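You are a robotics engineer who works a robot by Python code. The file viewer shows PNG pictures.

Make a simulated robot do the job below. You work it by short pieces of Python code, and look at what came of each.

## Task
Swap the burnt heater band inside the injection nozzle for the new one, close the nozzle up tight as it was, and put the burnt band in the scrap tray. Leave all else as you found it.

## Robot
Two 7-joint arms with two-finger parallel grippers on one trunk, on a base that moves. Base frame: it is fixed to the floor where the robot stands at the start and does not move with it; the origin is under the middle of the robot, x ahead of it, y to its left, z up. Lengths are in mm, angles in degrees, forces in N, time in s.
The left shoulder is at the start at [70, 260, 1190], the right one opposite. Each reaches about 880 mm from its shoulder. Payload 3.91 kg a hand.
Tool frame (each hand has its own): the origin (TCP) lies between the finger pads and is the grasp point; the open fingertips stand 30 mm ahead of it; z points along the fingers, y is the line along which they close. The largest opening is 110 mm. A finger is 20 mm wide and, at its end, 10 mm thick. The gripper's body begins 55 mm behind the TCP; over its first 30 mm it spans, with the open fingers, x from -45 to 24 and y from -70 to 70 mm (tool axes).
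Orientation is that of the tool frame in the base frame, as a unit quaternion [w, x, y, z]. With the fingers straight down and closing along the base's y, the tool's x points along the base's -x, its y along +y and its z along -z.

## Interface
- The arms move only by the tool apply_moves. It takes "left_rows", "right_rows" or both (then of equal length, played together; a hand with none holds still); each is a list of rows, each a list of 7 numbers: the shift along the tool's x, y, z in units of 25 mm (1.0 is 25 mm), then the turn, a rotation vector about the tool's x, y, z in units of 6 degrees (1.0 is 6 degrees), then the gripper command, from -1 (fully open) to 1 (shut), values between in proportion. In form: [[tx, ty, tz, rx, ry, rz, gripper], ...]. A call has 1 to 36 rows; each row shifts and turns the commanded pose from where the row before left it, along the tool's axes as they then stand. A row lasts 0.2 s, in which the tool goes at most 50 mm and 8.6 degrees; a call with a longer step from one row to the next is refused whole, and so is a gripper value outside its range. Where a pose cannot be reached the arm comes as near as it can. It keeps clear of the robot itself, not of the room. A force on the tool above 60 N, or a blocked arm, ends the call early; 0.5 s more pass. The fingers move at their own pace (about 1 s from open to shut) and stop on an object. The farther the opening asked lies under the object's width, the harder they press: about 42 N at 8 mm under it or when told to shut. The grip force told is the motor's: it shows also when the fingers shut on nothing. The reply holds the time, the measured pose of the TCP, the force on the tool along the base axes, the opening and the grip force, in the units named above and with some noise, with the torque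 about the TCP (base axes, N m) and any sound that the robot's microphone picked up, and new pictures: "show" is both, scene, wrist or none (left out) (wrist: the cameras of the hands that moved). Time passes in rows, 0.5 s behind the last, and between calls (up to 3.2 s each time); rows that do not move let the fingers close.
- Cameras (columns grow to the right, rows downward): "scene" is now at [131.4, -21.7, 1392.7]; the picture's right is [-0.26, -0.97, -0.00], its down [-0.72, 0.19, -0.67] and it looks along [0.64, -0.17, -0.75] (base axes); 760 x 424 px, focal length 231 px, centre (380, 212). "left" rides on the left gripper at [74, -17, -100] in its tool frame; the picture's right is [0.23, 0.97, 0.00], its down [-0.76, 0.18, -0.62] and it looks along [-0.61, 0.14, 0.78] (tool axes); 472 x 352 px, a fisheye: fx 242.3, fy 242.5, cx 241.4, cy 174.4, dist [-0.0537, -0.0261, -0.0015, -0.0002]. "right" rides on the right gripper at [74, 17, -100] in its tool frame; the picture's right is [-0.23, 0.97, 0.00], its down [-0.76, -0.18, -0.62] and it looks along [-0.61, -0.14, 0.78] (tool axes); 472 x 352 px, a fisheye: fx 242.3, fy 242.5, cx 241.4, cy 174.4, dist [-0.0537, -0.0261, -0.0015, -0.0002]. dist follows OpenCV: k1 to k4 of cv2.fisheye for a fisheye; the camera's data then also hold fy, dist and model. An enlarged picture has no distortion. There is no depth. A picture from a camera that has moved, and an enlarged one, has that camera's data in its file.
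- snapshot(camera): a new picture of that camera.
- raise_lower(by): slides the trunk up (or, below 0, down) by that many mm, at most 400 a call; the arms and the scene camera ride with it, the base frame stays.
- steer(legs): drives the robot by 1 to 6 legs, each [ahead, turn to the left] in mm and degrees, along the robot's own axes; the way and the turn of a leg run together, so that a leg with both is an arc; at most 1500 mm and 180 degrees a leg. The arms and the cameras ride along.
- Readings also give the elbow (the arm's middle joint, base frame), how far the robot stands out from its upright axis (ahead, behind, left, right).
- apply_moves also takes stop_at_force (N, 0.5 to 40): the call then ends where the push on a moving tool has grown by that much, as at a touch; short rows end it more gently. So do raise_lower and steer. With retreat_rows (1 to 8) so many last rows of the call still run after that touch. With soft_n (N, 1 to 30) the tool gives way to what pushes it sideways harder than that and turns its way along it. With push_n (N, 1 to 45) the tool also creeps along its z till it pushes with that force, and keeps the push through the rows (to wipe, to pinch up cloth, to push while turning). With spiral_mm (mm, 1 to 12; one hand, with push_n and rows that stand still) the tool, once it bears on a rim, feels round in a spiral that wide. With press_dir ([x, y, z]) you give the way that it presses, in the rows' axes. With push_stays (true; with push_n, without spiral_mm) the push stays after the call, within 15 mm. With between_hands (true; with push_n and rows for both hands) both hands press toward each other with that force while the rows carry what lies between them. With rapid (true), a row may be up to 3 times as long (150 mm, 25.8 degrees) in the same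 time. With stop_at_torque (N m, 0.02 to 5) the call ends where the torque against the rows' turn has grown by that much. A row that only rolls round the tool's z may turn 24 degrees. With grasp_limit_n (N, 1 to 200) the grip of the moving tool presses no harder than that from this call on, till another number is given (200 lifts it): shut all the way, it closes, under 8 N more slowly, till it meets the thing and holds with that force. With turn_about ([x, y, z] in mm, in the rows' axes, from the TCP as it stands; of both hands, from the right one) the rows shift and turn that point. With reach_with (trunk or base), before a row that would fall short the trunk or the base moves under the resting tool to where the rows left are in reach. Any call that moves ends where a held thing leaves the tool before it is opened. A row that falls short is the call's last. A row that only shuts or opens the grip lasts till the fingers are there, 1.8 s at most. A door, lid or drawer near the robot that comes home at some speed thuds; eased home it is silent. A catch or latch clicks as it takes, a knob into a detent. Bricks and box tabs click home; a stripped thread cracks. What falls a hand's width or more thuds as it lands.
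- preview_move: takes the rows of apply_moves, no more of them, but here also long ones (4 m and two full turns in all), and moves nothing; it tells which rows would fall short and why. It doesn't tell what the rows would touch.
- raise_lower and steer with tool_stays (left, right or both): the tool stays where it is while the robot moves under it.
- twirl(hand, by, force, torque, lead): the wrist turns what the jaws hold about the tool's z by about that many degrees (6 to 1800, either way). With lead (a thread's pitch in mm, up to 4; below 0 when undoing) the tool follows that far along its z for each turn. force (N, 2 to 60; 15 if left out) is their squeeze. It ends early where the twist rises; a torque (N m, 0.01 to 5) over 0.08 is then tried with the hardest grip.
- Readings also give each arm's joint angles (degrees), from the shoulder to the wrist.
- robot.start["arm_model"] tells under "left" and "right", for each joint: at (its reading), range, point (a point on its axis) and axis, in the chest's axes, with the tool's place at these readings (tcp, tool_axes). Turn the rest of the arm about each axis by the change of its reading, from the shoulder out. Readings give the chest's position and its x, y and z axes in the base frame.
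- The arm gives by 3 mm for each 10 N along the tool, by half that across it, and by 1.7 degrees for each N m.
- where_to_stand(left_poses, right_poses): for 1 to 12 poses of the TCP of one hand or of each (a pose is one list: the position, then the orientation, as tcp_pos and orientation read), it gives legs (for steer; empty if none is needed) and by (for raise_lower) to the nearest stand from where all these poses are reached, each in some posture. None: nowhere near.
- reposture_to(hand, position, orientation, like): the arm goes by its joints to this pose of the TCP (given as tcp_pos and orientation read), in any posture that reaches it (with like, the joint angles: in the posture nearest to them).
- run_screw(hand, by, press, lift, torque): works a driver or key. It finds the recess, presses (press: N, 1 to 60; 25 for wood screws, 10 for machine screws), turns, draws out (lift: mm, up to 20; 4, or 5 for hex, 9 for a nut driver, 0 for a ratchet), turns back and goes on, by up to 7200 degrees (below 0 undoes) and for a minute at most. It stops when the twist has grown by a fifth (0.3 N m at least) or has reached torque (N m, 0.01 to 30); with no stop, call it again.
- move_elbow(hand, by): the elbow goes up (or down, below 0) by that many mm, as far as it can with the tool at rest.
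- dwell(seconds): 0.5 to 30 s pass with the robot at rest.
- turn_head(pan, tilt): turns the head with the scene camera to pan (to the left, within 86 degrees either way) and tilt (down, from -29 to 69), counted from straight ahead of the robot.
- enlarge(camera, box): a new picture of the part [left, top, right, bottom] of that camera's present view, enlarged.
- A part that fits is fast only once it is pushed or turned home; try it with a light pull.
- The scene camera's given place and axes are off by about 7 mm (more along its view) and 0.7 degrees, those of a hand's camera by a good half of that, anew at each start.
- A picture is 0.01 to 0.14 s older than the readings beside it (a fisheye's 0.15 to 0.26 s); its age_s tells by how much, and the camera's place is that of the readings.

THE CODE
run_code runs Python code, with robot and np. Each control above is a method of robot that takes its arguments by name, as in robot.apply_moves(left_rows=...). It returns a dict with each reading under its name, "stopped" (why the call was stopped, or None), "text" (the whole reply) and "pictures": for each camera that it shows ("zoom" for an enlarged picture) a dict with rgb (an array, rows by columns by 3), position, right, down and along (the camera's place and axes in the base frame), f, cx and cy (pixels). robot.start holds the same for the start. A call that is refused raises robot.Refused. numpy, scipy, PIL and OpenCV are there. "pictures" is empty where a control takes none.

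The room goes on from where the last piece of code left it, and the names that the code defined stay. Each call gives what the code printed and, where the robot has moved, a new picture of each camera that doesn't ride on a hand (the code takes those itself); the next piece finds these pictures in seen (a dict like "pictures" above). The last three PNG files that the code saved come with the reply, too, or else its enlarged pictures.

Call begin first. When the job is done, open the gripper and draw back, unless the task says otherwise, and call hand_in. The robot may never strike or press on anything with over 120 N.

Request:
begin()

```text
The code runs in /workdir/runs/start0.
clock: 0.0
left_tcp_pos: [316.7, -1.8, 1107.5]
left_orientation: [0.0, 0.0, 1.0, 0.0]
left_force: [0.4, -0.1, -0.5]
left_moment: [-0.01, -0.01, 0.01]
left_gripper_width: 110.1
left_gripper_force: 0.1
left_joint angles: [122.3, 0.4, -82.3, 123.9, -76.5, 30.5, -140.5]
left_elbow: [389.7, 232.2, 1397.2]
right_tcp_pos: [476.9, -400.6, 1106.0]
right_orientation: [0.0, -0.001, 1.0, 0.0]
right_force: [-0.1, -0.6, 0.7]
right_moment: [0.01, -0.03, -0.04]
right_gripper_width: 110.0
right_gripper_force: 0.0
right_joint angles: [142.2, -8.4, 134.6, 109.9, 41.0, 38.1, 172.5]
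right_elbow: [317.4, -225.2, 1475.9]
trunk travel left (down, up): [-700.0, 240.0]
robot x, y, heading: [-0.4, 0.9, -0.1]
stands out: [525.0, 284.0, 323.0, 472.0]
chest position: [-0.2, -0.1, 1190.1]
chest axes: [[1.0, 0.0, -0.0002], [0.0, 1.0, 0.0001], [0.0002, -0.0001, 1.0]]
head pan, tilt: [-14.9, 48.3]
at 0 s; pictures: scene
```

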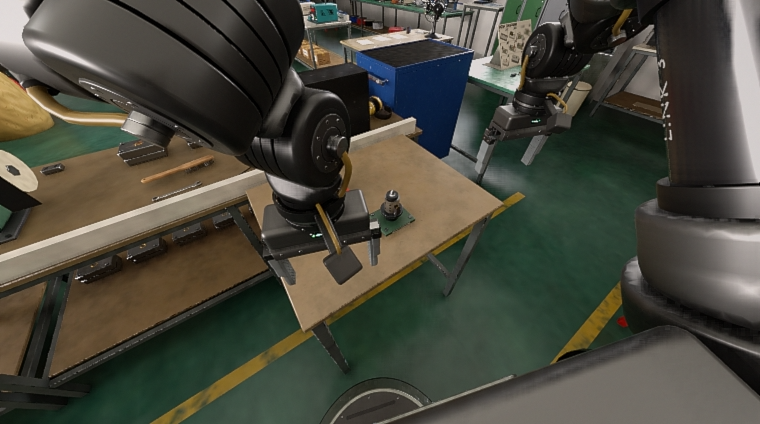

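```python
import numpy as np, json
from PIL import Image
print(robot.start.keys())
print(robot.start['text'])
print(robot.start['arm_model'])
def save(p,name,scale=1):
    im=Image.fromarray(p['rgb'])
    if scale!=1: im=im.resize((int(im.width*scale),int(im.height*scale)),Image.LANCZOS)
    im.save(name)
r=robot.enlarge(camera='scene',box=[330,150,470,260])
print(r.keys()); print({k:v for k,v in r['pictures']['zoom'].items() if k!='rgb'})
save(r['pictures']['zoom'],'z.png')
l=robot.snapshot(camera='left'); save(l['pictures']['left'],'l.png',2)
l2=robot.snapshot(camera='right'); save(l2['pictures']['right'],'r.png',2)
print({k:v for k,v in l['pictures']['left'].items() if k!='rgb'})
```

```text
dict_keys(['stopped', 'text', 'clock', 'left_tcp_pos', 'left_orientation', 'left_force', 'left_moment', 'left_gripper_width', 'left_gripper_force', 'left_joint angles', 'left_elbow', 'right_tcp_pos', 'right_orientation', 'right_force', 'right_moment', 'right_gripper_width', 'right_gripper_force', 'right_joint angles', 'right_elbow', 'trunk travel left (down, up)', 'robot x, y, heading', 'stands out', 'chest position', 'chest axes', 'head pan, tilt', 'pictures', 'arm_model'])
clock: 0.0
left_tcp_pos: [316.7, -1.8, 1107.5]
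left_orientation: [0.0, 0.0, 1.0, 0.0]
left_force: [0.4, -0.1, -0.5]
left_moment: [-0.01, -0.01, 0.01]
left_gripper_width: 110.1
left_gripper_force: 0.1
left_joint angles: [122.3, 0.4, -82.3, 123.9, -76.5, 30.5, -140.5]
left_elbow: [389.7, 232.2, 1397.2]
right_tcp_pos: [476.9, -400.6, 1106.0]
right_orientation: [0.0, -0.001, 1.0, 0.0]
right_force: [-0.1, -0.6, 0.7]
right_moment: [0.01, -0.03, -0.04]
right_gripper_width: 110.0
right_gripper_force: 0.0
right_joint angles: [142.2, -8.4, 134.6, 109.9, 41.0, 38.1, 172.5]
right_elbow: [317.4, -225.2, 1475.9]
trunk travel left (down, up): [-700.0, 240.0]
robot x, y, heading: [-0.4, 0.9, -0.1]
stands out: [525.0, 284.0, 323.0, 472.0]
chest position: [-0.2, -0.1, 1190.1]
chest axes: [[1.0, 0.0, -0.0002], [0.0, 1.0, 0.0001], [0.0002, -0.0001, 1.0]]
head pan, tilt: [-14.9, 48.3]
{'left': {'at': [122.28, 0.39, -82.3, 123.94, -76.49, 30.55, -140.47], 'range': [[-66.0, 170.0], [-23.0, 147.0], [-147.0, 147.0], [2.0, 144.0], [-84.0, 84.0], [-115.0, 115.0], [-172.0, 172.0]], 'point': [[69.8, 187.9, 0.1], [69.8, 260.3, 0.1], [165.8, 261.0, 60.7], [387.6, 232.1, 205.8], [286.0, 23.5, 174.9], [316.4, -1.6, 108.1], [316.4, -1.6, 53.1]], 'axis': [[0.0, -1.0, 0.0001], [-0.5342, 0.0001, 0.8453], [-0.8453, -0.0068, -0.5342], [0.5302, -0.1341, -0.8372], [-0.6644, 0.5477, -0.5085], [0.636, 0.7717, 0.0001], [-0.0002, 0.0001, 1.0]], 'slides': [False, False, False, False, False, False, False], 'tcp': [316.5, -1.6, -81.9], 'tool_axes': [[-1.0, -0.0006, -0.0002], [-0.0006, 1.0, -0.0001], [0.0002, -0.0001, -1.0]]}, 'right': {'at': [142.21, -8.36, 134.6, 109.92, 41.04, 38.05, 172.46], 'range': [[-66.0, 170.0], [-23.0, 147.0], [-147.0, 147.0], [2.0, 144.0], [-84.0, 84.0], [-115.0, 115.0], [-172.0, 172.0]], 'point': [[69.8, -187.7, 0.1], [69.8, -260.0, 0.1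], [138.6, -243.5, 88.9], [318.3, -226.8, 285.2], [429.6, -395.2, 166.5], [476.9, -401.5, 105.5], [477.0, -401.5, 50.5]], 'axis': [[0.0, -1.0, 0.0001], [0.7904, -0.0001, -0.6126], [0.6061, 0.1455, 0.782], [0.5002, 0.6947, -0.5169], [0.7805, -0.1032, 0.6165], [0.1311, 0.9914, 0.0], [0.0002, -0.0001, -1.0]], 'slides': [False, False, False, False, False, False, False], 'tcp': [477.0, -401.5, -84.5], 'tool_axes': [[-1.0, -0.0001, -0.0002], [-0.0001, 1.0, -0.0001], [0.0002, -0.0001, -1.0]]}}
dict_keys(['stopped', 'text', '3.85 times; it has an f, cx and cy of its own', 'pictures'])
{'position': array([ 131.4,  -21.7, 1392.7]), 'right': array([-2.564e-01, -9.666e-01, -1.000e-04]), 'down': array([-0.7217,  0.1915, -0.6651]), 'along': array([ 0.6429, -0.1705, -0.7467]), 'f': 889.1, 'cx': 302.9, 'cy': 239.0, 'age_s': 0.045}
{'position': array([ 244.2,  -20.1, 1207.4]), 'right': array([-2.285e-01,  9.735e-01, -2.000e-04]), 'down': array([0.7616, 0.1789, 0.6229]), 'along': array([ 0.6065,  0.1421, -0.7823]), 'f': 242.3, 'cx': 241.4, 'cy': 174.4, 'fy': 242.5, 'dist': array([-0.0537, -0.0261, -0.0015, -0.0002]), 'model': 'fisheye', 'age_s': 0.205}
at 0 s; pictures: z.png, l.png, r.png
```

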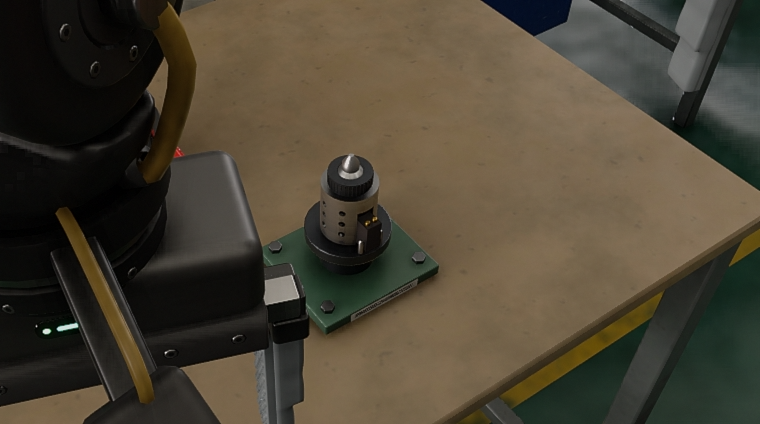

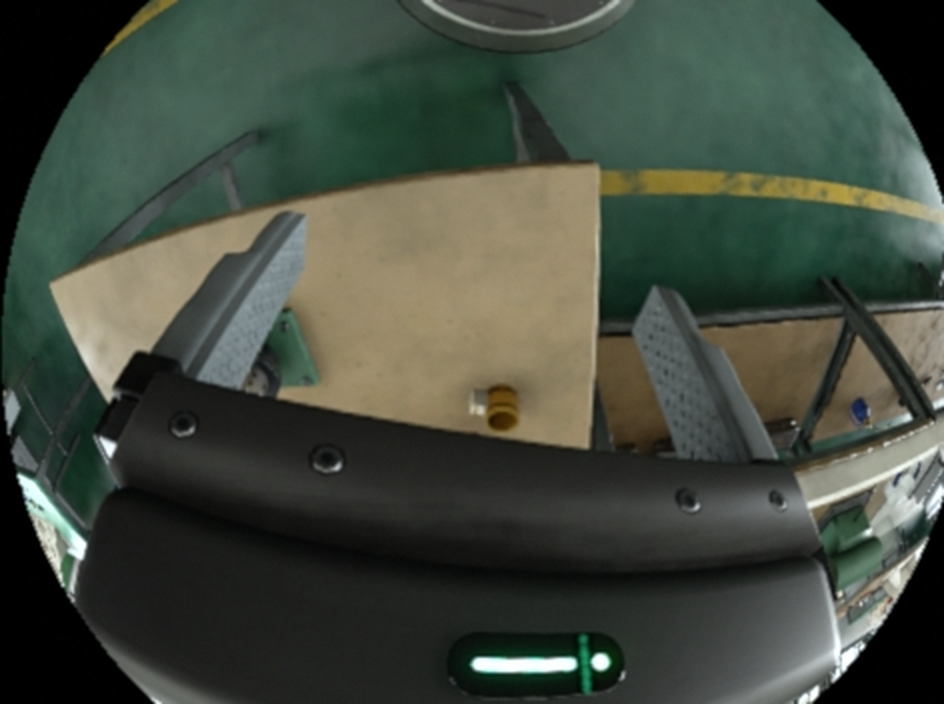

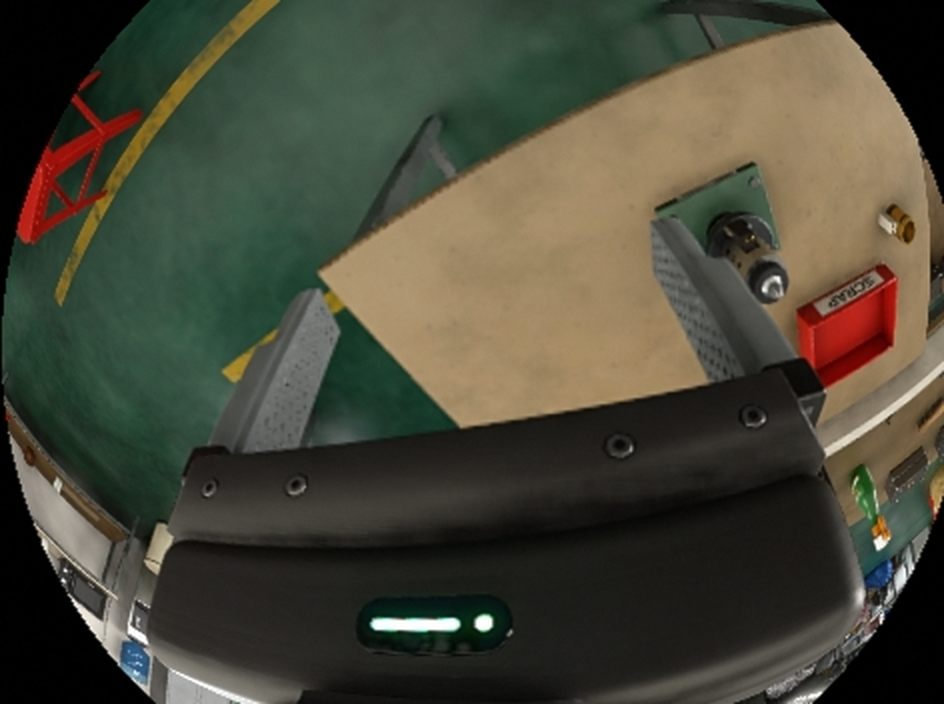

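```python
import cv2
from scipy.spatial.transform import Rotation as Rot
np.set_printoptions(precision=2,suppress=True,linewidth=160)
def q2R(q): return Rot.from_quat([q[1],q[2],q[3],q[0]]).as_matrix()
def R2q(R):
    x,y,z,w=Rot.from_matrix(R).as_quat(); return [w,x,y,z]
def ray(p,u,v):
    if p.get('model')=='fisheye':
        K=np.array([[p['f'],0,p['cx']],[0,p['fy'],p['cy']],[0,0,1]])
        n=cv2.fisheye.undistortPoints(np.array([[[u,v]]],float),K,np.array(p['dist'],float))[0,0]
    else: n=((u-p['cx'])/p['f'],(v-p['cy'])/p['f'])
    d=n[0]*np.array(p['right'])+n[1]*np.array(p['down'])+np.array(p['along'])
    return np.array(p['position'],float),d/np.linalg.norm(d)
def proj(p,X):
    X=np.atleast_2d(np.array(X,float))-np.array(p['position'])
    c=np.stack([X@np.array(p['right']),X@np.array(p['down']),X@np.array(p['along'])],1)
    if p.get('model')=='fisheye':
        r=np.hypot(c[:,0],c[:,1]); th=np.arctan2(r,c[:,2]); k=p['dist']
        td=th*(1+k[0]*th**2+k[1]*th**4+k[2]*th**6+k[3]*th**8)
        s=td/np.maximum(r,1e-9)
        return np.stack([p['f']*s*c[:,0]+p['cx'],p['fy']*s*c[:,1]+p['cy']],1)
    return np.stack([p['f']*c[:,0]/c[:,2]+p['cx'],p['f']*c[:,1]/c[:,2]+p['cy']],1)
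def tri(*rs):
    A=np.zeros((3,3));b=np.zeros(3)
    for o,d in rs:
        M=np.eye(3)-np.outer(d,d);A+=M;b+=M@o
    X=np.linalg.solve(A,b)
    return X,[round(float(np.linalg.norm(np.cross(X-o,d))),1) for o,d in rs]
def onz(p,u,v,z):
    o,d=ray(p,u,v); return o+d*(z-o[2])/d[2]
Z=r['pictures']['zoom'];L=l['pictures']['left'];Rr=l2['pictures']['right'];S=robot.start['pictures']['scene']
print('tip',tri(ray(Z,350,157),ray(Rr,772/2,292/2)))
print('table corner R',tri(ray(S,504,203),ray(Rr,320/2,272/2),ray(L,52/2,285/2)))
print('table corner L',tri(ray(S,304,331),ray(L,598/2,163/2)))
print('band',tri(ray(Rr,902/2,228/2),ray(L,503/2,412/2)))
print('plate corner',tri(ray(Z,327,329),ray(Rr,754/2,164/2)))
```

```text
tip (array([ 625.62, -190.73,  909.06]), [2.3, 2.3])
table corner R (array([ 580.41, -595.61,  801.38]), [9.7, 4.6, 5.5])
table corner L (array([354.21, 133.03, 708.49]), [0.2, 0.2])
band (array([626.81,  93.39, 825.26]), [1.8, 1.8])
plate corner (array([ 551.29, -150.9 ,  794.28]), [5.3, 5.3])
at 0 s; pictures: none, as the robot has not moved
```

```python
ST={'last':robot.start}
GR={'left':-1.0,'right':-1.0}
def upd(r):
    if 'left_tcp_pos' in r: ST['last']=r
    return r
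def pose(h):
    r=ST['last']; return np.array(r[h+'_tcp_pos'],float),q2R(r[h+'_orientation'])
def Rdown(yaw):
    # tool pointing down; yaw=0: tool x = -base x, y=+y
    return Rot.from_euler('z',yaw,degrees=True).as_matrix()@np.array([[-1,0,0],[0,1,0],[0,0,-1.]])
def mkrows(p0,R0,p1,R1,g,step=40,rstep=7.5,n=None):
    rv=Rot.from_matrix(R0.T@R1).as_rotvec()
    ang=np.degrees(np.linalg.norm(rv)); d=np.linalg.norm(p1-p0)
    if n is None: n=int(max(1,np.ceil(d/step),np.ceil(ang/rstep)))
    rows=[];R=R0.copy()
    dR=Rot.from_rotvec(rv/n).as_matrix()
    for i in range(n):
        t=R.T@(p1-p0)/n/25
        rows.append([*map(float,t),*map(float,np.degrees(rv)/n/6),float(g)])
        R=R@dR
    return rows
def brief(r,hs=('left','right')):
    s=''
    if r.get('stopped'): s+='STOPPED: %s\n'%r['stopped']
    for h in hs:
        R=q2R(r[h+'_orientation'])
        yaw=np.degrees(np.arctan2(-R[0,1],R[1,1]))
        s+='%s p=%s z=%s yaw=%.1f F=%s M=%s w=%s gf=%s\n'%(h,r[h+'_tcp_pos'],np.round(R[:,2],3).tolist(),yaw,r[h+'_force'],r[h+'_moment'],r[h+'_gripper_width'],r[h+'_gripper_force'])
    known=('clock','left_','right_','trunk travel','robot x','stands out','chest','head pan','pictures','text','stopped')
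    for k in r:
        if not k.startswith(known): s+='  [%s]: %s\n'%(k,r[k])
    print(s,end='')
def go(h,p=None,R=None,g=None,step=40,rstep=7.5,n=None,quiet=False,extra=0,**kw):
    p0,R0=pose(h)
    p=p0 if p is None else np.array(p,float); R=R0 if R is None else R
    if g is not None: GR[h]=g
    rows=mkrows(p0,R0,p,R,GR[h],step,rstep,n)+[[0,0,0,0,0,0,GR[h]]]*extra
    for i in range(0,len(rows),36):
        r=upd(robot.apply_moves(**{h+'_rows':rows[i:i+36]},**kw))
        if r['stopped']: break
    if not quiet: brief(r,(h,))
    return r
def prev(h,p,R):
    p0,R0=pose(h)
    rows=mkrows(p0,R0,np.array(p,float),R,GR[h])
    print(robot.preview_move(**{h+'_rows':rows})['text'])
prev('left',[380,330,1130],Rdown(0))
r=go('left',[380,330,1130],Rdown(0))
print(r['text'])
```

```text
left hand would fall short: row 7, 8, 9 (row 7: joint 5, 7 at its end (1 is at the shoulder); short by 8.0 mm and 0.0 degrees; another posture of the arm reaches the last pose; with reach_with the robot looks for a place from which the rows are in reach)
left p=[360.6, 250.9, 1125.3] z=[0.0, 0.0, -1.0] yaw=-0.0 F=[-0.4, 0.0, -0.1] M=[0.03, -0.02, -0.01] w=110.1 gf=0.1
  [left hand out of reach, approached as far as the arm can]: row 7 (row 7: joint 5, 7 at its end (1 is at the shoulder); short by 6.0 mm and 0.0 degrees)
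  [left joints allow a turn about the tool's z of]: [0.0, -340.0]
clock: 2.5
left_tcp_pos: [360.6, 250.9, 1125.3]
left_orientation: [0.0, 0.0, 1.0, 0.0]
left_force: [-0.4, 0.0, -0.1]
left_moment: [0.03, -0.02, -0.01]
left_gripper_width: 110.1
left_gripper_force: 0.1
left_joint angles: [129.4, 42.2, -92.9, 138.0, -83.4, 37.1, -172.7]
left_elbow: [305.7, 487.6, 1379.2]
left hand out of reach, approached as far as the arm can: row 7 (row 7: joint 5, 7 at its end (1 is at the shoulder); short by 6.0 mm and 0.0 degrees)
right_tcp_pos: [476.1, -402.0, 1105.9]
right_orientation: [0.0, -0.001, 1.0, 0.0]
right_force: [0.5, 0.5, -0.9]
right_moment: [0.05, -0.02, 0.0]
right_gripper_width: 110.0
right_gripper_force: 0.0
right_joint angles: [142.3, -8.4, 134.6, 109.9, 41.1, 38.2, 172.5]
right_elbow: [319.6, -226.7, 1474.2]
left joints allow a turn about the tool's z of: [0.0, -340.0]
trunk travel left (down, up): [-700.0, 240.0]
robot x, y, heading: [-0.4, 0.9, -0.1]
stands out: [524.0, 284.0, 557.0, 472.0]
chest position: [-0.8, -0.4, 1189.0]
chest axes: [[1.0, 0.0001, 0.0006], [-0.0001, 1.0, 0.0008], [-0.0006, -0.0008, 1.0]]
head pan, tilt: [-14.9, 48.3]
at 2 s; pictures: scene
```

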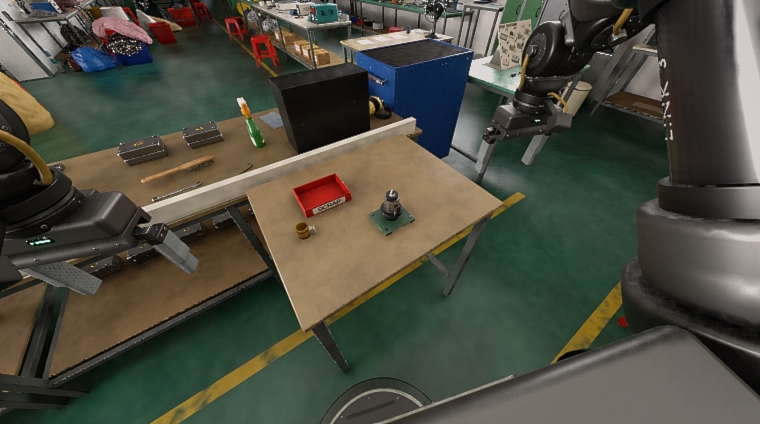

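```python
def zoom(cam,box,name=None):
    r=robot.enlarge(camera=cam,box=[float(b) for b in box]); p=r['pictures']['zoom']
    if name: save(p,name)
    return p
Z1=zoom('scene',[355,182,430,238],'a.png')
Z2=zoom('scene',[275,210,335,250],'b.png')
Z3=zoom('scene',[230,120,520,340],'c.png')
for z in (Z1,Z2,Z3): print(z['rgb'].shape,z['f'],z['cx'],z['cy'])
```

```text
(424, 760, 3) 1746.5 285.4 227.1
(424, 760, 3) 2445.1 1175.0 21.2
(424, 760, 3) 444.6 389.6 177.3
at 2 s; pictures: a.png, b.png, c.png
```

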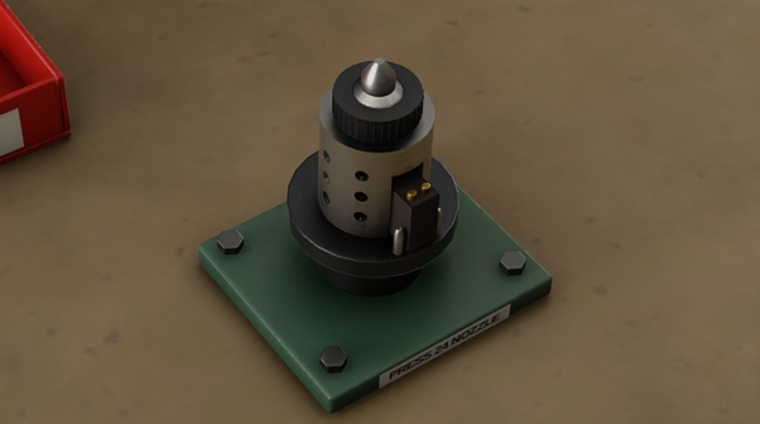

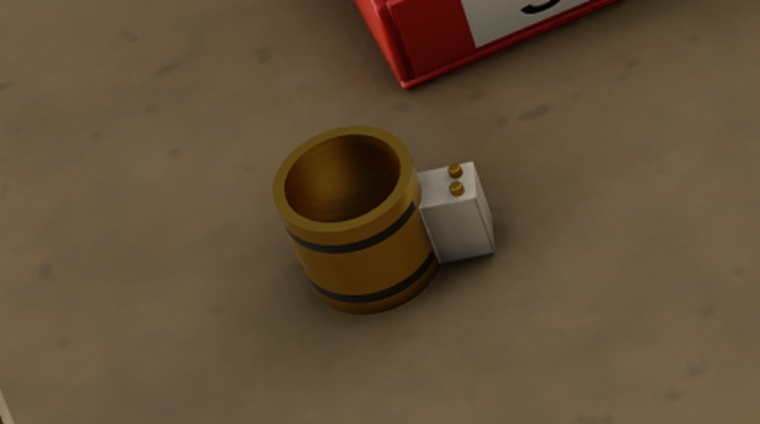

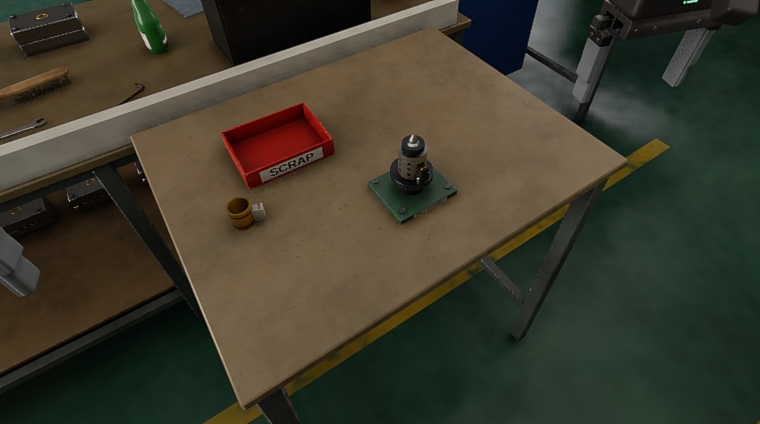

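```python
S=seen['scene']
for nm,uv in dict(cL=(304,331),cR=(504,203),bL=(246,191),bR=(405,135)).items(): print(nm,onz(S,*uv,790))
for nm,uv in dict(f=(330,401),l=(199,247),r=(551,275)).items(): print(nm,onz(Z1,*uv,800))
prev('right',[600,-190,1010],Rdown(0))
prev('right',[600,-190,1010],Rdown(20))
prev('right',[600,-190,1010],Rdown(-20))
print(robot.where_to_stand(right_poses=[[625,-190,1000,0,0,1,0],[625,-190,830,0,0,1,0],[627,93,830,0,0,1,0],[750,-20,900,0,0,1,0]])['text'])
```

```text
cL [327.04 114.1  790.  ]
cR [ 576.09 -604.55  790.  ]
bL [884.06 305.86 790.  ]
bR [1113.48 -411.48  790.  ]
f [ 542.   -150.48  800.  ]
l [ 639.1  -116.81  800.  ]
r [ 582.94 -263.86  800.  ]
right hand would fall short: row 1, 2, 3, 4, 5, 6, 7 (row 1: joint 3, 7 at its end (1 is at the shoulder); short by 8.0 mm and 0.0 degrees; another posture of the arm reaches the last pose; with reach_with the robot looks for a place from which the rows are in reach)
right hand would fall short: row 2, 3, 4, 5, 6, 7 (row 2: joint 3, 7 at its end (1 is at the shoulder); short by 20.0 mm and 1.0 degrees; another posture of the arm reaches the last pose; with reach_with the robot looks for a place from which the rows are in reach)
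right hand would fall short: row 1, 2, 3, 4, 5, 6, 7 (row 1: joint 3, 7 at its end (1 is at the shoulder); short by 18.0 mm and 2.0 degrees; another posture of the arm reaches the last pose; with reach_with the robot looks for a place from which the rows are in reach)
legs: [[0.0, 30.0]]
by: 0.0
at 2 s; pictures: scene
```

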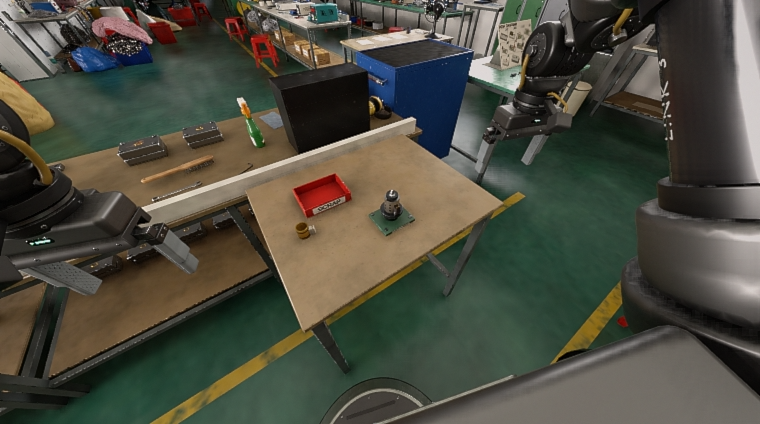

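```python
from scipy.optimize import least_squares
AM=robot.start['arm_model']
def fk(h,q,chest=None):
    m=AM[h]; R=np.eye(3); t=np.zeros(3); pts=[]
    for i in range(7):
        a=np.array(m['axis'][i]); a=a/np.linalg.norm(a); p=np.array(m['point'][i])
        pts.append(R@p+t)
        Ri=Rot.from_rotvec(a*np.radians(q[i]-m['at'][i])).as_matrix()
        t=R@(p-Ri@p)+t; R=R@Ri
    P=R@np.array(m['tcp'])+t; Rt=R@np.array(m['tool_axes']).T
    if chest is None:
        r=ST['last']; chest=(np.array(r['chest position']),np.array(r['chest axes']).T)
    c,C=chest
    return C@P+c,C@Rt,[C@p+c for p in pts]
for h in('left','right'):
    P,R,pts=fk(h,ST['last'][h+'_joint angles']); print(P,ST['last'][h+'_tcp_pos'],pts[3],ST['last'][h+'_elbow'])
def ik(h,p,R,q0,chest=None,w=0.02):
    rg=np.array(AM[h]['range']); mid=rg.mean(1); half=(rg[:,1]-rg[:,0])/2
    def f(q):
        P,Rt,_=fk(h,q,chest)
        return np.r_[(P-p),np.degrees(Rot.from_matrix(R.T@Rt).as_rotvec())*3,w*100*((q-mid)/half)**3]
    s=least_squares(f,np.clip(q0,rg[:,0]+1,rg[:,1]-1),bounds=(rg[:,0],rg[:,1]))
    return s.x,np.linalg.norm(s.fun[:6]),np.min(np.minimum(s.x-rg[:,0],rg[:,1]-s.x))
def iks(h,p,R,chest=None,n=14,seed=0):
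    rg=np.array(AM[h]['range']); rs=np.random.RandomState(seed); out=[]
    for i in range(n):
        q,e,m=ik(h,np.array(p,float),R,rs.uniform(rg[:,0],rg[:,1]),chest)
        if e<3 and not any(np.abs(q-o[0]).max()<8 for o in out): out.append((q,e,m))
    return out
for dz in (0,100,200):
  ch=(np.array([0,0,1190.+dz]),np.eye(3))
  for p in ([625,-190,1000],[625,-190,840]):
    for q,e,m in iks('right',p,Rdown(20),ch,n=8): print(dz,p,q.round(0),round(e,1),round(m),fk('right',q,ch)[2][3].round(0))
```

```text
[ 360.08  251.16 1125.16] [360.6, 250.9, 1125.3] [ 302.51  490.94 1379.58] [305.7, 487.6, 1379.2]
[ 476.14 -401.39 1105.25] [476.1, -402.0, 1105.9] [ 316.89 -227.13 1474.58] [319.6, -226.7, 1474.2]
0 [625, -190, 1000] [ 113.   13. -125.   73.  -68.   30.  129.] 0.0 16 [ 422. -319. 1319.]
0 [625, -190, 840] [  92.   14. -117.   65.  -67.   13.  124.] 0.0 17 [ 444. -321. 1189.]
100 [625, -190, 1000] [ 100.   14. -120.   70.  -67.   18.  127.] 0.0 17 [ 440. -325. 1340.]
100 [625, -190, 840] [  78.   10. -109.   48.  -66.    4.  111.] 0.0 18 [ 436. -297. 1199.]
100 [625, -190, 840] [  39.   -4.    5.   59.  -39. -100.   18.] 0.0 15 [ 331. -233. 1015.]
200 [625, -190, 1000] [  86.   13. -114.   60.  -66.    9.  120.] 0.0 18 [ 444. -315. 1353.]
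200 [625, -190, 1000] [  39.   -2.  -14.   71.   20. -111.  -26.] 0.0 4 [ 330. -237. 1115.]
200 [625, -190, 840] [  67.   -3. -136.   22.  -47.   27.  116.] 0.2 11 [ 409. -219. 1225.]
200 [625, -190, 840] [ 45.   1. -15.  31. -38. -71.  26.] 0.0 24 [ 358. -261. 1143.]
at 2 s; pictures: none, as the robot has not moved
```

```python
r=upd(robot.steer(legs=[[0,22]])); print(r['text'])
for p,y in (([625,-190,1010],20),([625,-190,840],20),([627,93,830],90),([627,93,950],90),([760,-10,900],20),([560,-380,830],20)):
    for q,e,m in iks('right',p,Rdown(y),n=8): print(p,y,q.round(0),round(e,1),round(m),fk('right',q)[2][3].round(0))
```

```text
clock: 4.5
left_tcp_pos: [238.4, 370.7, 1123.0]
left_orientation: [0.0, -0.194, 0.981, -0.001]
left_force: [-0.1, 0.3, 0.6]
left_moment: [0.0, 0.01, -0.01]
left_gripper_width: 110.1
left_gripper_force: 0.0
left_joint angles: [129.3, 42.3, -92.9, 138.0, -83.5, 37.0, -172.8]
left_elbow: [92.9, 566.6, 1378.6]
right_tcp_pos: [593.9, -190.3, 1105.6]
right_orientation: [0.001, -0.193, 0.981, 0.0]
right_force: [0.0, -0.4, -0.3]
right_moment: [-0.03, 0.01, 0.0]
right_gripper_width: 110.0
right_gripper_force: 0.0
right_joint angles: [142.3, -8.4, 134.6, 109.8, 41.1, 38.2, 172.6]
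right_elbow: [379.1, -87.8, 1475.2]
trunk travel left (down, up): [-699.0, 241.0]
robot x, y, heading: [-0.1, 0.2, 22.2]
stands out: [525.0, 284.0, 559.0, 471.0]
chest position: [0.2, 1.7, 1188.5]
chest axes: [[0.9256, 0.3786, -0.0001], [-0.3786, 0.9256, -0.0007], [-0.0001, 0.0007, 1.0]]
head pan, tilt: [-14.9, 48.3]
[625, -190, 1010] 20 [ 125.   49. -130.  102.  -73.   19.  140.] 0.0 11 [ 478. -374. 1326.]
[625, -190, 1010] 20 [133.  -0. 145. 106.  28.  29. 172.] 0.1 0 [ 440. -116. 1430.]
[627, 93, 830] 90 [  92.   10. -118.   66.  -65.   13.   81.] 0.0 19 [ 527. -104. 1186.]
[627, 93, 830] 90 [  38.   -7.   -9.   76.    0. -115.  -57.] 1.9 0 [382. -69. 914.]
[627, 93, 950] 90 [ 108.   10. -123.   75.  -65.   25.   87.] 0.0 19 [ 516. -112. 1287.]
[760, -10, 900] 20 [  95.    8. -136.   33.  -66.   40.  124.] 0.1 11 [ 526. -101. 1202.]
[760, -10, 900] 20 [  56.    4.   -4.   55.   14. -112.  -12.] 0.0 3 [ 479. -108. 1006.]
[560, -380, 830] 20 [102.  16. 125. 105.  50.   2. 154.] 0.0 18 [ 539. -198. 1244.]
at 4 s; pictures: scene
```

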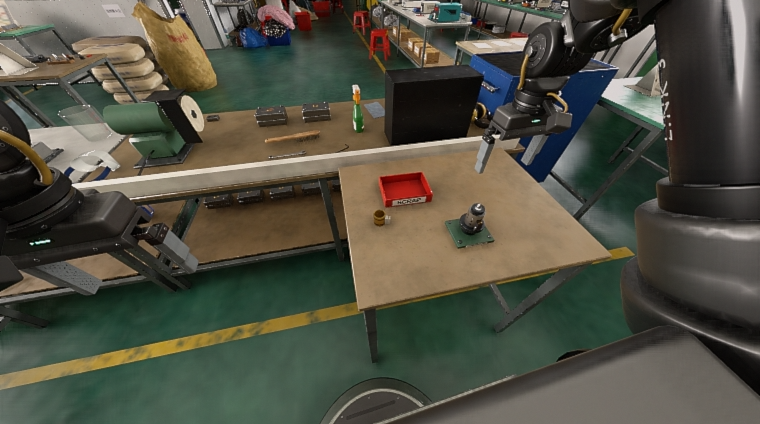

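```python
def chestat(hd,z,x=0,y=0): return (np.array([x,y,z*1.]),Rot.from_euler('z',hd,degrees=True).as_matrix())
T=[([625,-190,1010],20),([625,-190,890],20),([625,-190,840],20),([627,93,820],90),([627,93,950],90),([760,-10,850],20),([560,-380,820],20),([700,-380,820],20),([520,-30,820],20)]
for hd,z in ((22,1190),(22,1260),(12,1190),(12,1260),(12,1130),(5,1150)):
    ch=chestat(hd,z); print('heading',hd,'z',z)
    for p,y in T:
        q,e,m=ik('right',np.array(p,float),Rdown(y),np.array([100,15,-120,70,-65,15,120.]),ch)
        print('  ',p,y,q.round(0),round(e,1),round(m))
```

```text
heading 22 z 1190
   [625, -190, 1010] 20 [ 124.   48. -130.  102.  -73.   19.  141.] 0.0 11
   [625, -190, 890] 20 [ 103.   51. -120.   99.  -69.    5.  139.] 0.0 15
   [625, -190, 840] 20 [  94.   51. -115.   95.  -68.    1.  136.] 0.0 16
   [627, 93, 820] 90 [  90.    9. -118.   64.  -65.   12.   80.] 0.0 19
   [627, 93, 950] 90 [ 107.    9. -123.   74.  -65.   25.   87.] 0.0 19
   [760, -10, 850] 20 [  89.    6. -141.   28.  -59.   43.  127.] 0.1 6
   [560, -380, 820] 20 [  81.   79. -101.  101.  -70.   -6.  113.] 0.0 14
   [700, -380, 820] 20 [  87.   59. -112.   61.  -68.   10.   96.] 0.0 16
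   [520, -30, 820] 20 [  91.   30. -115.  108.  -67.   -7.  168.] 0.0 4
heading 22 z 1260
   [625, -190, 1010] 20 [ 113.   50. -124.  101.  -71.   11.  140.] 0.0 13
   [625, -190, 890] 20 [  90.   51. -113.   93.  -67.   -1.  134.] 0.0 17
   [625, -190, 840] 20 [  81.   49. -108.   88.  -65.   -5.  130.] 0.0 19
   [627, 93, 820] 90 [  80.    7. -113.   52.  -65.    6.   71.] 0.0 19
   [627, 93, 950] 90 [  98.   10. -121.   70.  -65.   17.   84.] 0.0 19
   [760, -10, 850] 20 [  81.    3. -147.   20.  -49.   46.  132.] 3.3 0
   [560, -380, 820] 20 [ 62.  75. -91.  94. -62.  -9. 108.] 0.0 22
   [700, -380, 820] 20 [  74.   55. -103.   51.  -63.    9.   91.] 0.0 21
   [520, -30, 820] 20 [  79.   30. -110.  100.  -66.  -14.  161.] 0.0 11
heading 12 z 1190
   [625, -190, 1010] 20 [ 118.   32. -126.   91.  -69.   24.  137.] 0.0 15
   [625, -190, 890] 20 [ 101.   34. -119.   87.  -67.   10.  135.] 0.0 17
   [625, -190, 840] 20 [  93.   34. -116.   84.  -66.    5.  132.] 0.0 18
   [627, 93, 820] 90 [  88.  -11. -124.   40.  -65.   24.   69.] 0.1 12
   [627, 93, 950] 90 [ 105.   -8. -127.   54.  -65.   34.   78.] 0.1 15
   [760, -10, 850] 20 [  87.   -7. -147.   21.  -50.   47.  132.] 21.7 0
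   [560, -380, 820] 20 [  90.   62. -112.   94.  -68.   -2.  114.] 0.0 16
   [700, -380, 820] 20 [  87.   39. -117.   45.  -67.   18.   92.] 0.0 17
   [520, -30, 820] 20 [  90.   17. -114.   97.  -67.   -2.  162.] 0.0 10
heading 12 z 1260
   [625, -190, 1010] 20 [ 109.   34. -122.   90.  -68.   15.  137.] 0.0 16
   [625, -190, 890] 20 [  90.   34. -114.   82.  -66.    4.  131.] 0.0 18
   [625, -190, 840] 20 [  82.   33. -110.   76.  -65.   -0.  126.] 0.0 19
   [627, 93, 820] 90 [  80.  -16. -139.   29.  -54.   32.   73.] 0.2 7
   [627, 93, 950] 90 [  96.   -9. -124.   49.  -66.   27.   74.] 0.1 14
   [760, -10, 850] 20 [  80.   -7. -147.   18.  -43.   42.  135.] 30.1 0
   [560, -380, 820] 20 [  74.   59. -103.   86.  -63.   -6.  108.] 0.0 21
   [700, -380, 820] 20 [  77.   33. -117.   31.  -62.   22.   88.] 0.0 22
   [520, -30, 820] 20 [  79.   16. -110.   88.  -67.   -9.  154.] 0.0 17
heading 12 z 1130
   [625, -190, 1010] 20 [ 126.   30. -130.   89.  -71.   31.  135.] 0.0 13
   [625, -190, 890] 20 [ 110.   34. -123.   90.  -68.   17.  137.] 0.0 16
   [625, -190, 840] 20 [ 103.   34. -120.   88.  -68.   11.  135.] 0.0 16
   [627, 93, 820] 90 [  96.   -9. -124.   49.  -66.   27.   74.] 0.1 14
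   [627, 93, 950] 90 [ 112.   -9. -130.   56.  -64.   42.   79.] 0.1 14
   [760, -10, 850] 20 [  94.   -7. -147.   24.  -55.   50.  131.] 18.5 0
   [560, -380, 820] 20 [ 103.   63. -120.   99.  -71.    3.  117.] 0.0 13
   [700, -380, 820] 20 [  96.   41. -123.   52.  -70.   21.   96.] 0.0 14
   [520, -30, 820] 20 [  99.   17. -115.  102.  -66.    4.  166.] 0.0 6
heading 5 z 1150
   [625, -190, 1010] 20 [ 121.   20. -128.   80.  -69.   33.  132.] 0.0 15
   [625, -190, 890] 20 [ 105.   22. -121.   80.  -67.   18.  132.] 0.0 17
   [625, -190, 840] 20 [  98.   23. -119.   77.  -67.   13.  130.] 0.0 17
   [627, 93, 820] 90 [  95.  -23. -147.   40.  -45.   45.   85.] 2.6 0
   [627, 93, 950] 90 [ 109.  -23. -142.   43.  -54.   54.   80.] 0.1 0
   [760, -10, 850] 20 [  91.  -14. -147.   21.  -47.   47.  134.] 37.5 0
   [560, -380, 820] 20 [  98.   50. -118.   91.  -68.    5.  116.] 0.0 16
   [700, -380, 820] 20 [  91.   24. -130.   34.  -66.   32.   92.] 0.1 17
   [520, -30, 820] 20 [  96.    8. -114.   92.  -67.    5.  159.] 0.0 13
at 4 s; pictures: none, as the robot has not moved
```

```python
pt=np.array([610,-195,1100.])
q,e,m=ik('right',pt,Rdown(20),np.array([124,48,-130,102,-73,19,141.])); print(q,e,m)
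try:
    r=upd(robot.reposture_to(hand='right',position=pt.tolist(),orientation=R2q(Rdown(20)),like=q.tolist())); print(r['text'])
except robot.Refused as ex: print('refused',ex)
```

```text
[ 139.89   45.41 -136.37  102.78  -76.09   30.27  139.43] 0.020914610371880905 7.912409206528167
refused it found no way there; nothing moved
at 4 s; pictures: scene
```

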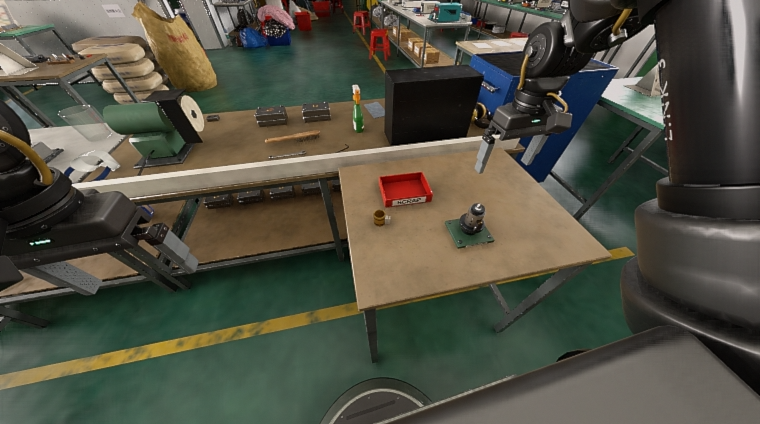

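```python
def pathcheck(h,qa,qb):
    Pa=fk(h,qa)[0];Pb=fk(h,qb)[0]; dev=0; zmin=1e9; 
    for t in np.linspace(0,1,30):
        P=fk(h,qa+(qb-qa)*t)[0]; d=Pb-Pa; s=np.clip((P-Pa)@d/(d@d+1e-9),0,1)
        dev=max(dev,np.linalg.norm(P-Pa-s*d)); zmin=min(zmin,P[2])
    return Pa.round(0),Pb.round(0),round(dev),round(zmin)
qA=np.array(ST['last']['right_joint angles'])
qB=np.array([115,15,130,25,0,0,140.]); qC=np.array([115,15,-125,25,0,0,140.]); qD=q.copy()
for a,b in((qA,qB),(qB,qC),(qC,qD)): print(pathcheck('right',a,b))
S=seen['scene']
print('box top front',onz(S,392,82,1000),onz(S,480,80,1000),'box foot',onz(S,390,143,800))
```

```text
(array([ 594., -189., 1105.]), array([1008., -274., 1391.]), 86, 1105)
(array([1008., -274., 1391.]), array([ 952.,   57., 1442.]), 344, 1391)
(array([ 952.,   57., 1442.]), array([ 610., -195., 1100.]), 90, 1100)
box top front [1271.97  123.44 1000.  ] [1350.46 -279.63 1000.  ] box foot [1087.87  107.45  800.  ]
at 4 s; pictures: none, as the robot has not moved
```

```python
def repq(h,q):
    P,R,_=fk(h,np.array(q,float))
    try:
        r=upd(robot.reposture_to(hand=h,position=P.tolist(),orientation=R2q(R),like=[float(x) for x in q]))
        print('ok',r['stopped'],r[h+'_tcp_pos'],r[h+'_joint angles']); return True
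    except robot.Refused as ex:
        print('refused',ex); return False
seq=[np.array([120,15,j,25,0,0,120.]) for j in (125,45,-40,-120)]+[qD]
a=qA
for b in seq: print(pathcheck('right',a,b)); a=b
for b in seq:
    if not repq('right',b): break
    if np.abs(np.array(ST['last']['right_joint angles'])-b).max()>35: print('other posture'); break
```

```text
(array([ 594., -189., 1105.]), array([ 984., -296., 1468.]), 100, 1105)
(array([ 984., -296., 1468.]), array([ 853., -324., 1708.]), 50, 1468)
(array([ 853., -324., 1708.]), array([ 802.,  -43., 1756.]), 56, 1708)
(array([ 802.,  -43., 1756.]), array([ 920.,   54., 1528.]), 50, 1528)
(array([ 920.,   54., 1528.]), array([ 610., -195., 1100.]), 105, 1100)
refused it found no way there; nothing moved
at 4 s; pictures: scene
```

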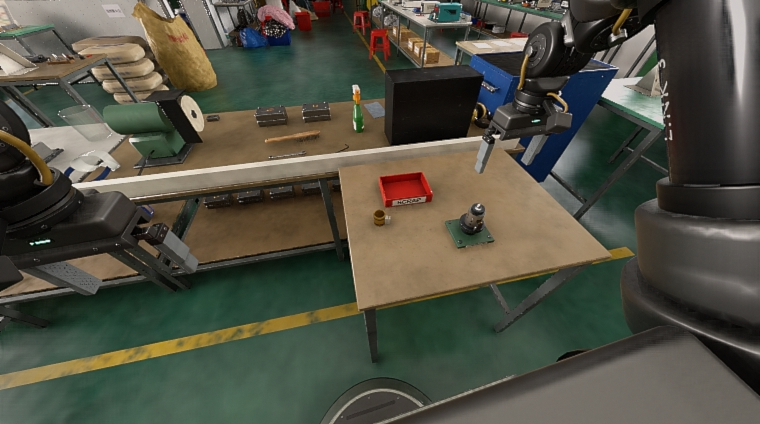

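```python
p0,R0=pose('right')
r=go('right',p0,Rdown(55)); print(r['right_joint angles'])
pt=np.array([610,-195,1100.])
try:
    r=upd(robot.reposture_to(hand='right',position=pt.tolist(),orientation=R2q(Rdown(20)),like=qD.tolist())); print(r['text'])
except robot.Refused as ex:
    print('refused',ex)
    for b in seq:
        if not repq('right',b): break
        if np.abs(np.array(ST['last']['right_joint angles'])-b).max()>35: print('other posture'); break
```

```text
right p=[594.8, -190.6, 1105.3] z=[-0.001, 0.002, -1.0] yaw=55.4 F=[0.0, 1.0, 0.3] M=[0.01, 0.02, -0.01] w=110.0 gf=0.0
  [right joints allow a turn about the tool's z of]: [30.0, -320.0]
[140.1, -10.1, 130.6, 109.4, 46.3, 37.4, 140.9]
refused it found no way there; nothing moved
refused it found no way there; nothing moved
at 6 s; pictures: scene
```

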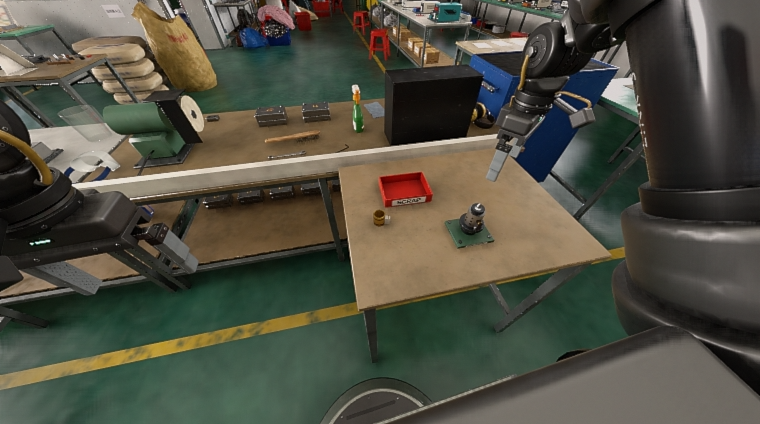

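```python
qA=np.array(ST['last']['right_joint angles'])
b=np.array([125,0,130,75,35,35,130.])
print(pathcheck('right',qA,b))
ok=repq('right',b)
if ok:
    b2=np.array([110,5,128,35,25,30,130.])
    print(pathcheck('right',b,b2)); repq('right',b2)
```

```text
(array([ 594., -190., 1105.]), array([ 788., -246., 1099.]), 2, 1099)
ok None [788.0, -246.4, 1099.1] [124.8, 0.1, 129.7, 74.8, 35.7, 35.2, 130.5]
(array([ 788., -247., 1101.]), array([ 957., -179., 1152.]), 17, 1101)
ok None [957.2, -179.0, 1152.7] [110.4, 5.1, 129.6, 35.4, 23.5, 30.6, 128.4]
at 9 s; pictures: scene
```

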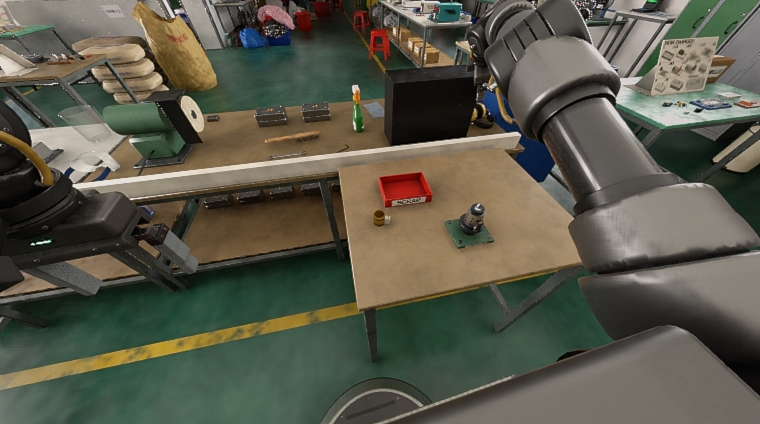

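```python
seq=[np.array([105,10,120,22,0,10,128.])]+[np.array([100,10,j,22,0,0,128.]) for j in (80,30,-20,-70)]+[np.array([105,12,-115,25,-10,5,128.]),np.array([115,20,-125,55,-40,20,132.]),np.array([128,35,-130,85,-62,26,136.]),qD]
a=np.array(ST['last']['right_joint angles'])
for b in seq: print(pathcheck('right',a,b)); a=b
for b in seq:
    if not repq('right',b): break
    if np.abs(np.array(ST['last']['right_joint angles'])-b).max()>35: print('other posture'); break
```

```text
(array([ 957., -180., 1153.]), array([1023., -222., 1289.]), 14, 1153)
(array([1023., -222., 1289.]), array([1019., -223., 1362.]), 14, 1289)
(array([1019., -223., 1362.]), array([ 979., -142., 1494.]), 18, 1362)
(array([ 979., -142., 1494.]), array([ 942.,   13., 1513.]), 18, 1494)
(array([ 942.,   13., 1513.]), array([ 936.,  131., 1405.]), 18, 1405)
(array([ 936.,  131., 1405.]), array([ 955.,  119., 1277.]), 24, 1277)
(array([ 955.,  119., 1277.]), array([ 837.,   78., 1130.]), 22, 1130)
(array([ 837.,   78., 1130.]), array([ 706.,  -79., 1097.]), 5, 1097)
(array([ 706.,  -79., 1097.]), array([ 610., -197., 1101.]), 4, 1097)
ok None [1023.9, -221.1, 1289.7] [105.2, 9.6, 118.9, 23.2, 0.6, 9.2, 128.9]
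ok None [1018.6, -221.8, 1362.8] [100.1, 9.4, 80.5, 23.2, -0.1, -0.7, 127.5]
ok None [979.1, -141.6, 1494.2] [100.7, 9.1, 37.6, 22.0, -2.0, -0.1, 120.6]
ok None [941.5, 14.0, 1511.3] [99.0, 9.4, -15.3, 23.3, -0.7, -0.5, 123.6]
ok None [936.9, 131.1, 1405.8] [99.9, 9.5, -67.2, 21.3, -0.5, 0.2, 125.3]
ok None [957.3, 119.4, 1276.5] [105.5, 12.0, -117.4, 25.4, -9.2, 5.0, 130.2]
ok None [836.2, 79.2, 1126.0] [114.9, 20.5, -124.6, 55.9, -39.8, 19.1, 132.2]
ok None [705.8, -77.4, 1097.0] [126.7, 35.9, -126.6, 85.0, -64.7, 24.3, 135.2]
ok None [610.4, -193.0, 1100.1] [140.5, 44.8, -137.3, 103.0, -75.2, 30.8, 139.6]
at 26 s; pictures: scene
```

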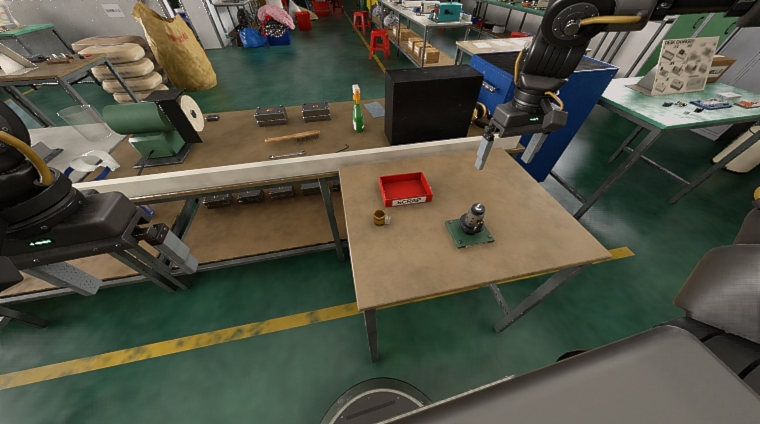

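```python
def snap(cam,name=None,scale=2):
    p=robot.snapshot(camera=cam)['pictures'][cam]
    if name: save(p,name,scale)
    return p
def look(cam,X,half,name=None):
    p=robot.snapshot(camera=cam)['pictures'][cam]
    u,v=proj(p,X)[0]; H,W=p['rgb'].shape[:2]
    hw=half; hh=half*H/W
    z=zoom(cam,[max(0,u-hw),max(0,v-hh),min(W,u+hw),min(H,v+hh)],name); z['pose']={h:pose(h) for h in('left','right')}
    return z
r=go('right',[560,-212,985],Rdown(20),extra=2); print(r['right_joint angles'])
W1=snap('right','w.png')
A1=look('right',[625,-190,860],75,'a.png'); print(A1['rgb'].shape,{k:v for k,v in A1.items() if k not in('rgb','pose')})
```

```text
right p=[557.1, -213.2, 984.8] z=[-0.002, -0.002, -1.0] yaw=19.7 F=[0.2, 0.3, -0.1] M=[-0.04, 0.02, -0.01] w=110.0 gf=0.2
  [right joints allow a turn about the tool's z of]: [20.0, -320.0]
[129.6, 55.2, -134.9, 119.7, -70.2, 13.4, 150.7]
(472, 472, 3) {'position': array([ 481.4, -221.7, 1085.6]), 'right': array([-0.12,  0.99, -0.  ]), 'down': array([0.78, 0.09, 0.62]), 'along': array([ 0.62,  0.07, -0.78]), 'f': 696.3, 'cx': 189.3, 'cy': 312.8, 'age_s': 0.197}
at 27 s; pictures: scene, w.png, a.png
```

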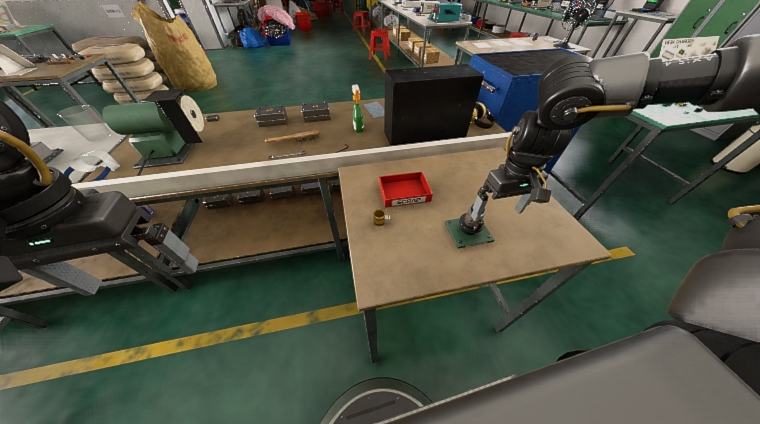

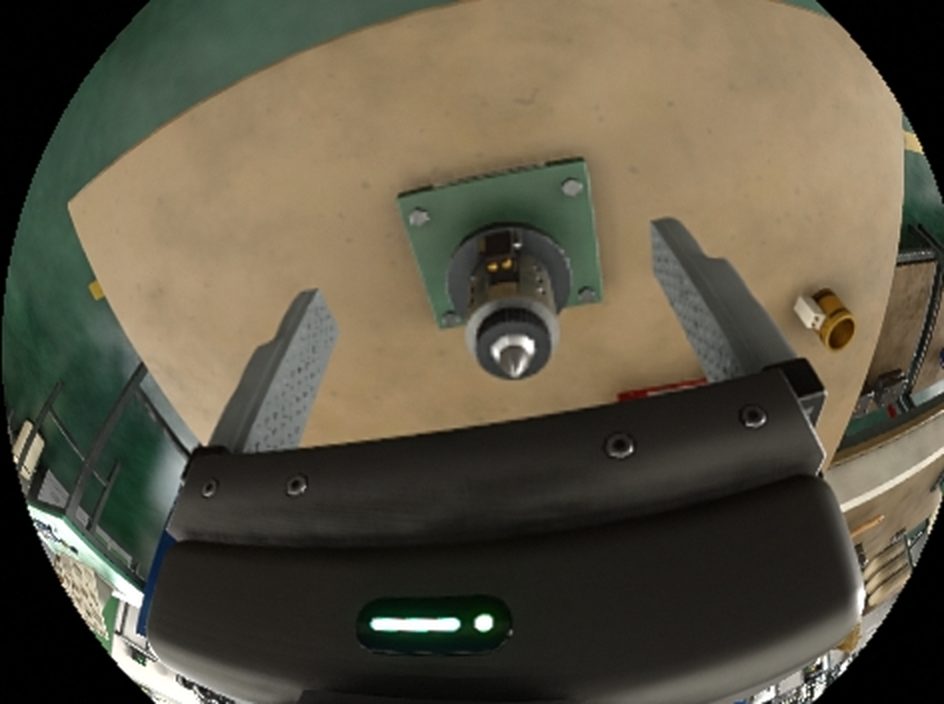

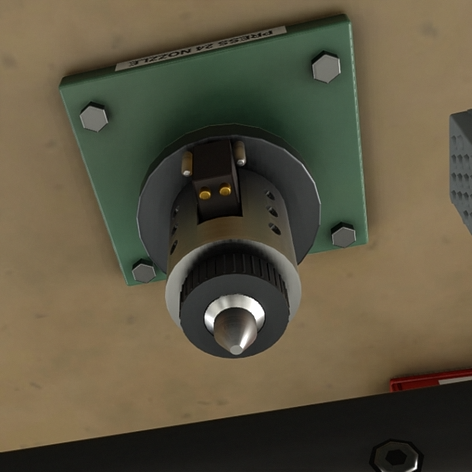

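```python
def goc(h,p,R,tol=0.5,it=3,**kw):
    r=go(h,p,R,quiet=True,extra=1,**kw)
    for i in range(it):
        if r['stopped']: break
        p0,R0=pose(h)
        if np.linalg.norm(p0-np.array(p))<tol and np.degrees(Rot.from_matrix(R0.T@R).magnitude())<0.3: break
        r=go(h,p,R,quiet=True,extra=1)
    brief(r,(h,)); return r
N0=np.array([625,-190,0.])
def around(yaw,off,z,c=N0):
    d=Rdown(yaw)[:,0]
    return np.array([c[0]+d[0]*off,c[1]+d[1]*off,z])
V=[A1]
for i,y in enumerate((110,200,290)):
    r=go('right',around(y,45,975),Rdown(y),extra=3); print(r['right_joint angles'])
    V.append(look('right',[625,-190,850],75,'v%d.png'%i))
```

```text
right p=[643.2, -233.1, 975.6] z=[-0.004, 0.005, -1.0] yaw=110.0 F=[-0.2, 0.0, 0.0] M=[0.01, -0.04, -0.02] w=110.0 gf=0.1
  [right joints allow a turn about the tool's z of]: [130.0, -210.0]
[122.8, 52.2, -134.4, 97.6, -70.1, 17.3, 43.1]
right p=[666.1, -175.3, 974.3] z=[0.004, 0.001, -1.0] yaw=-159.7 F=[-0.7, -1.0, -0.5] M=[0.02, 0.02, 0.0] w=110.0 gf=0.0
  [right joints allow a turn about the tool's z of]: [220.0, -130.0]
[117.7, 43.8, -130.1, 90.9, -69.5, 19.2, -44.2]
right p=[610.0, -148.4, 975.3] z=[-0.001, -0.002, -1.0] yaw=-70.2 F=[0.3, 0.0, 0.7] M=[-0.02, 0.0, -0.01] w=110.0 gf=0.1
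  [right joints allow a turn about the tool's z of]: [290.0, -50.0]
[119.4, 44.5, -128.4, 105.3, -68.5, 15.4, -120.8]
at 37 s; pictures: scene, v0.png, v1.png, v2.png
```

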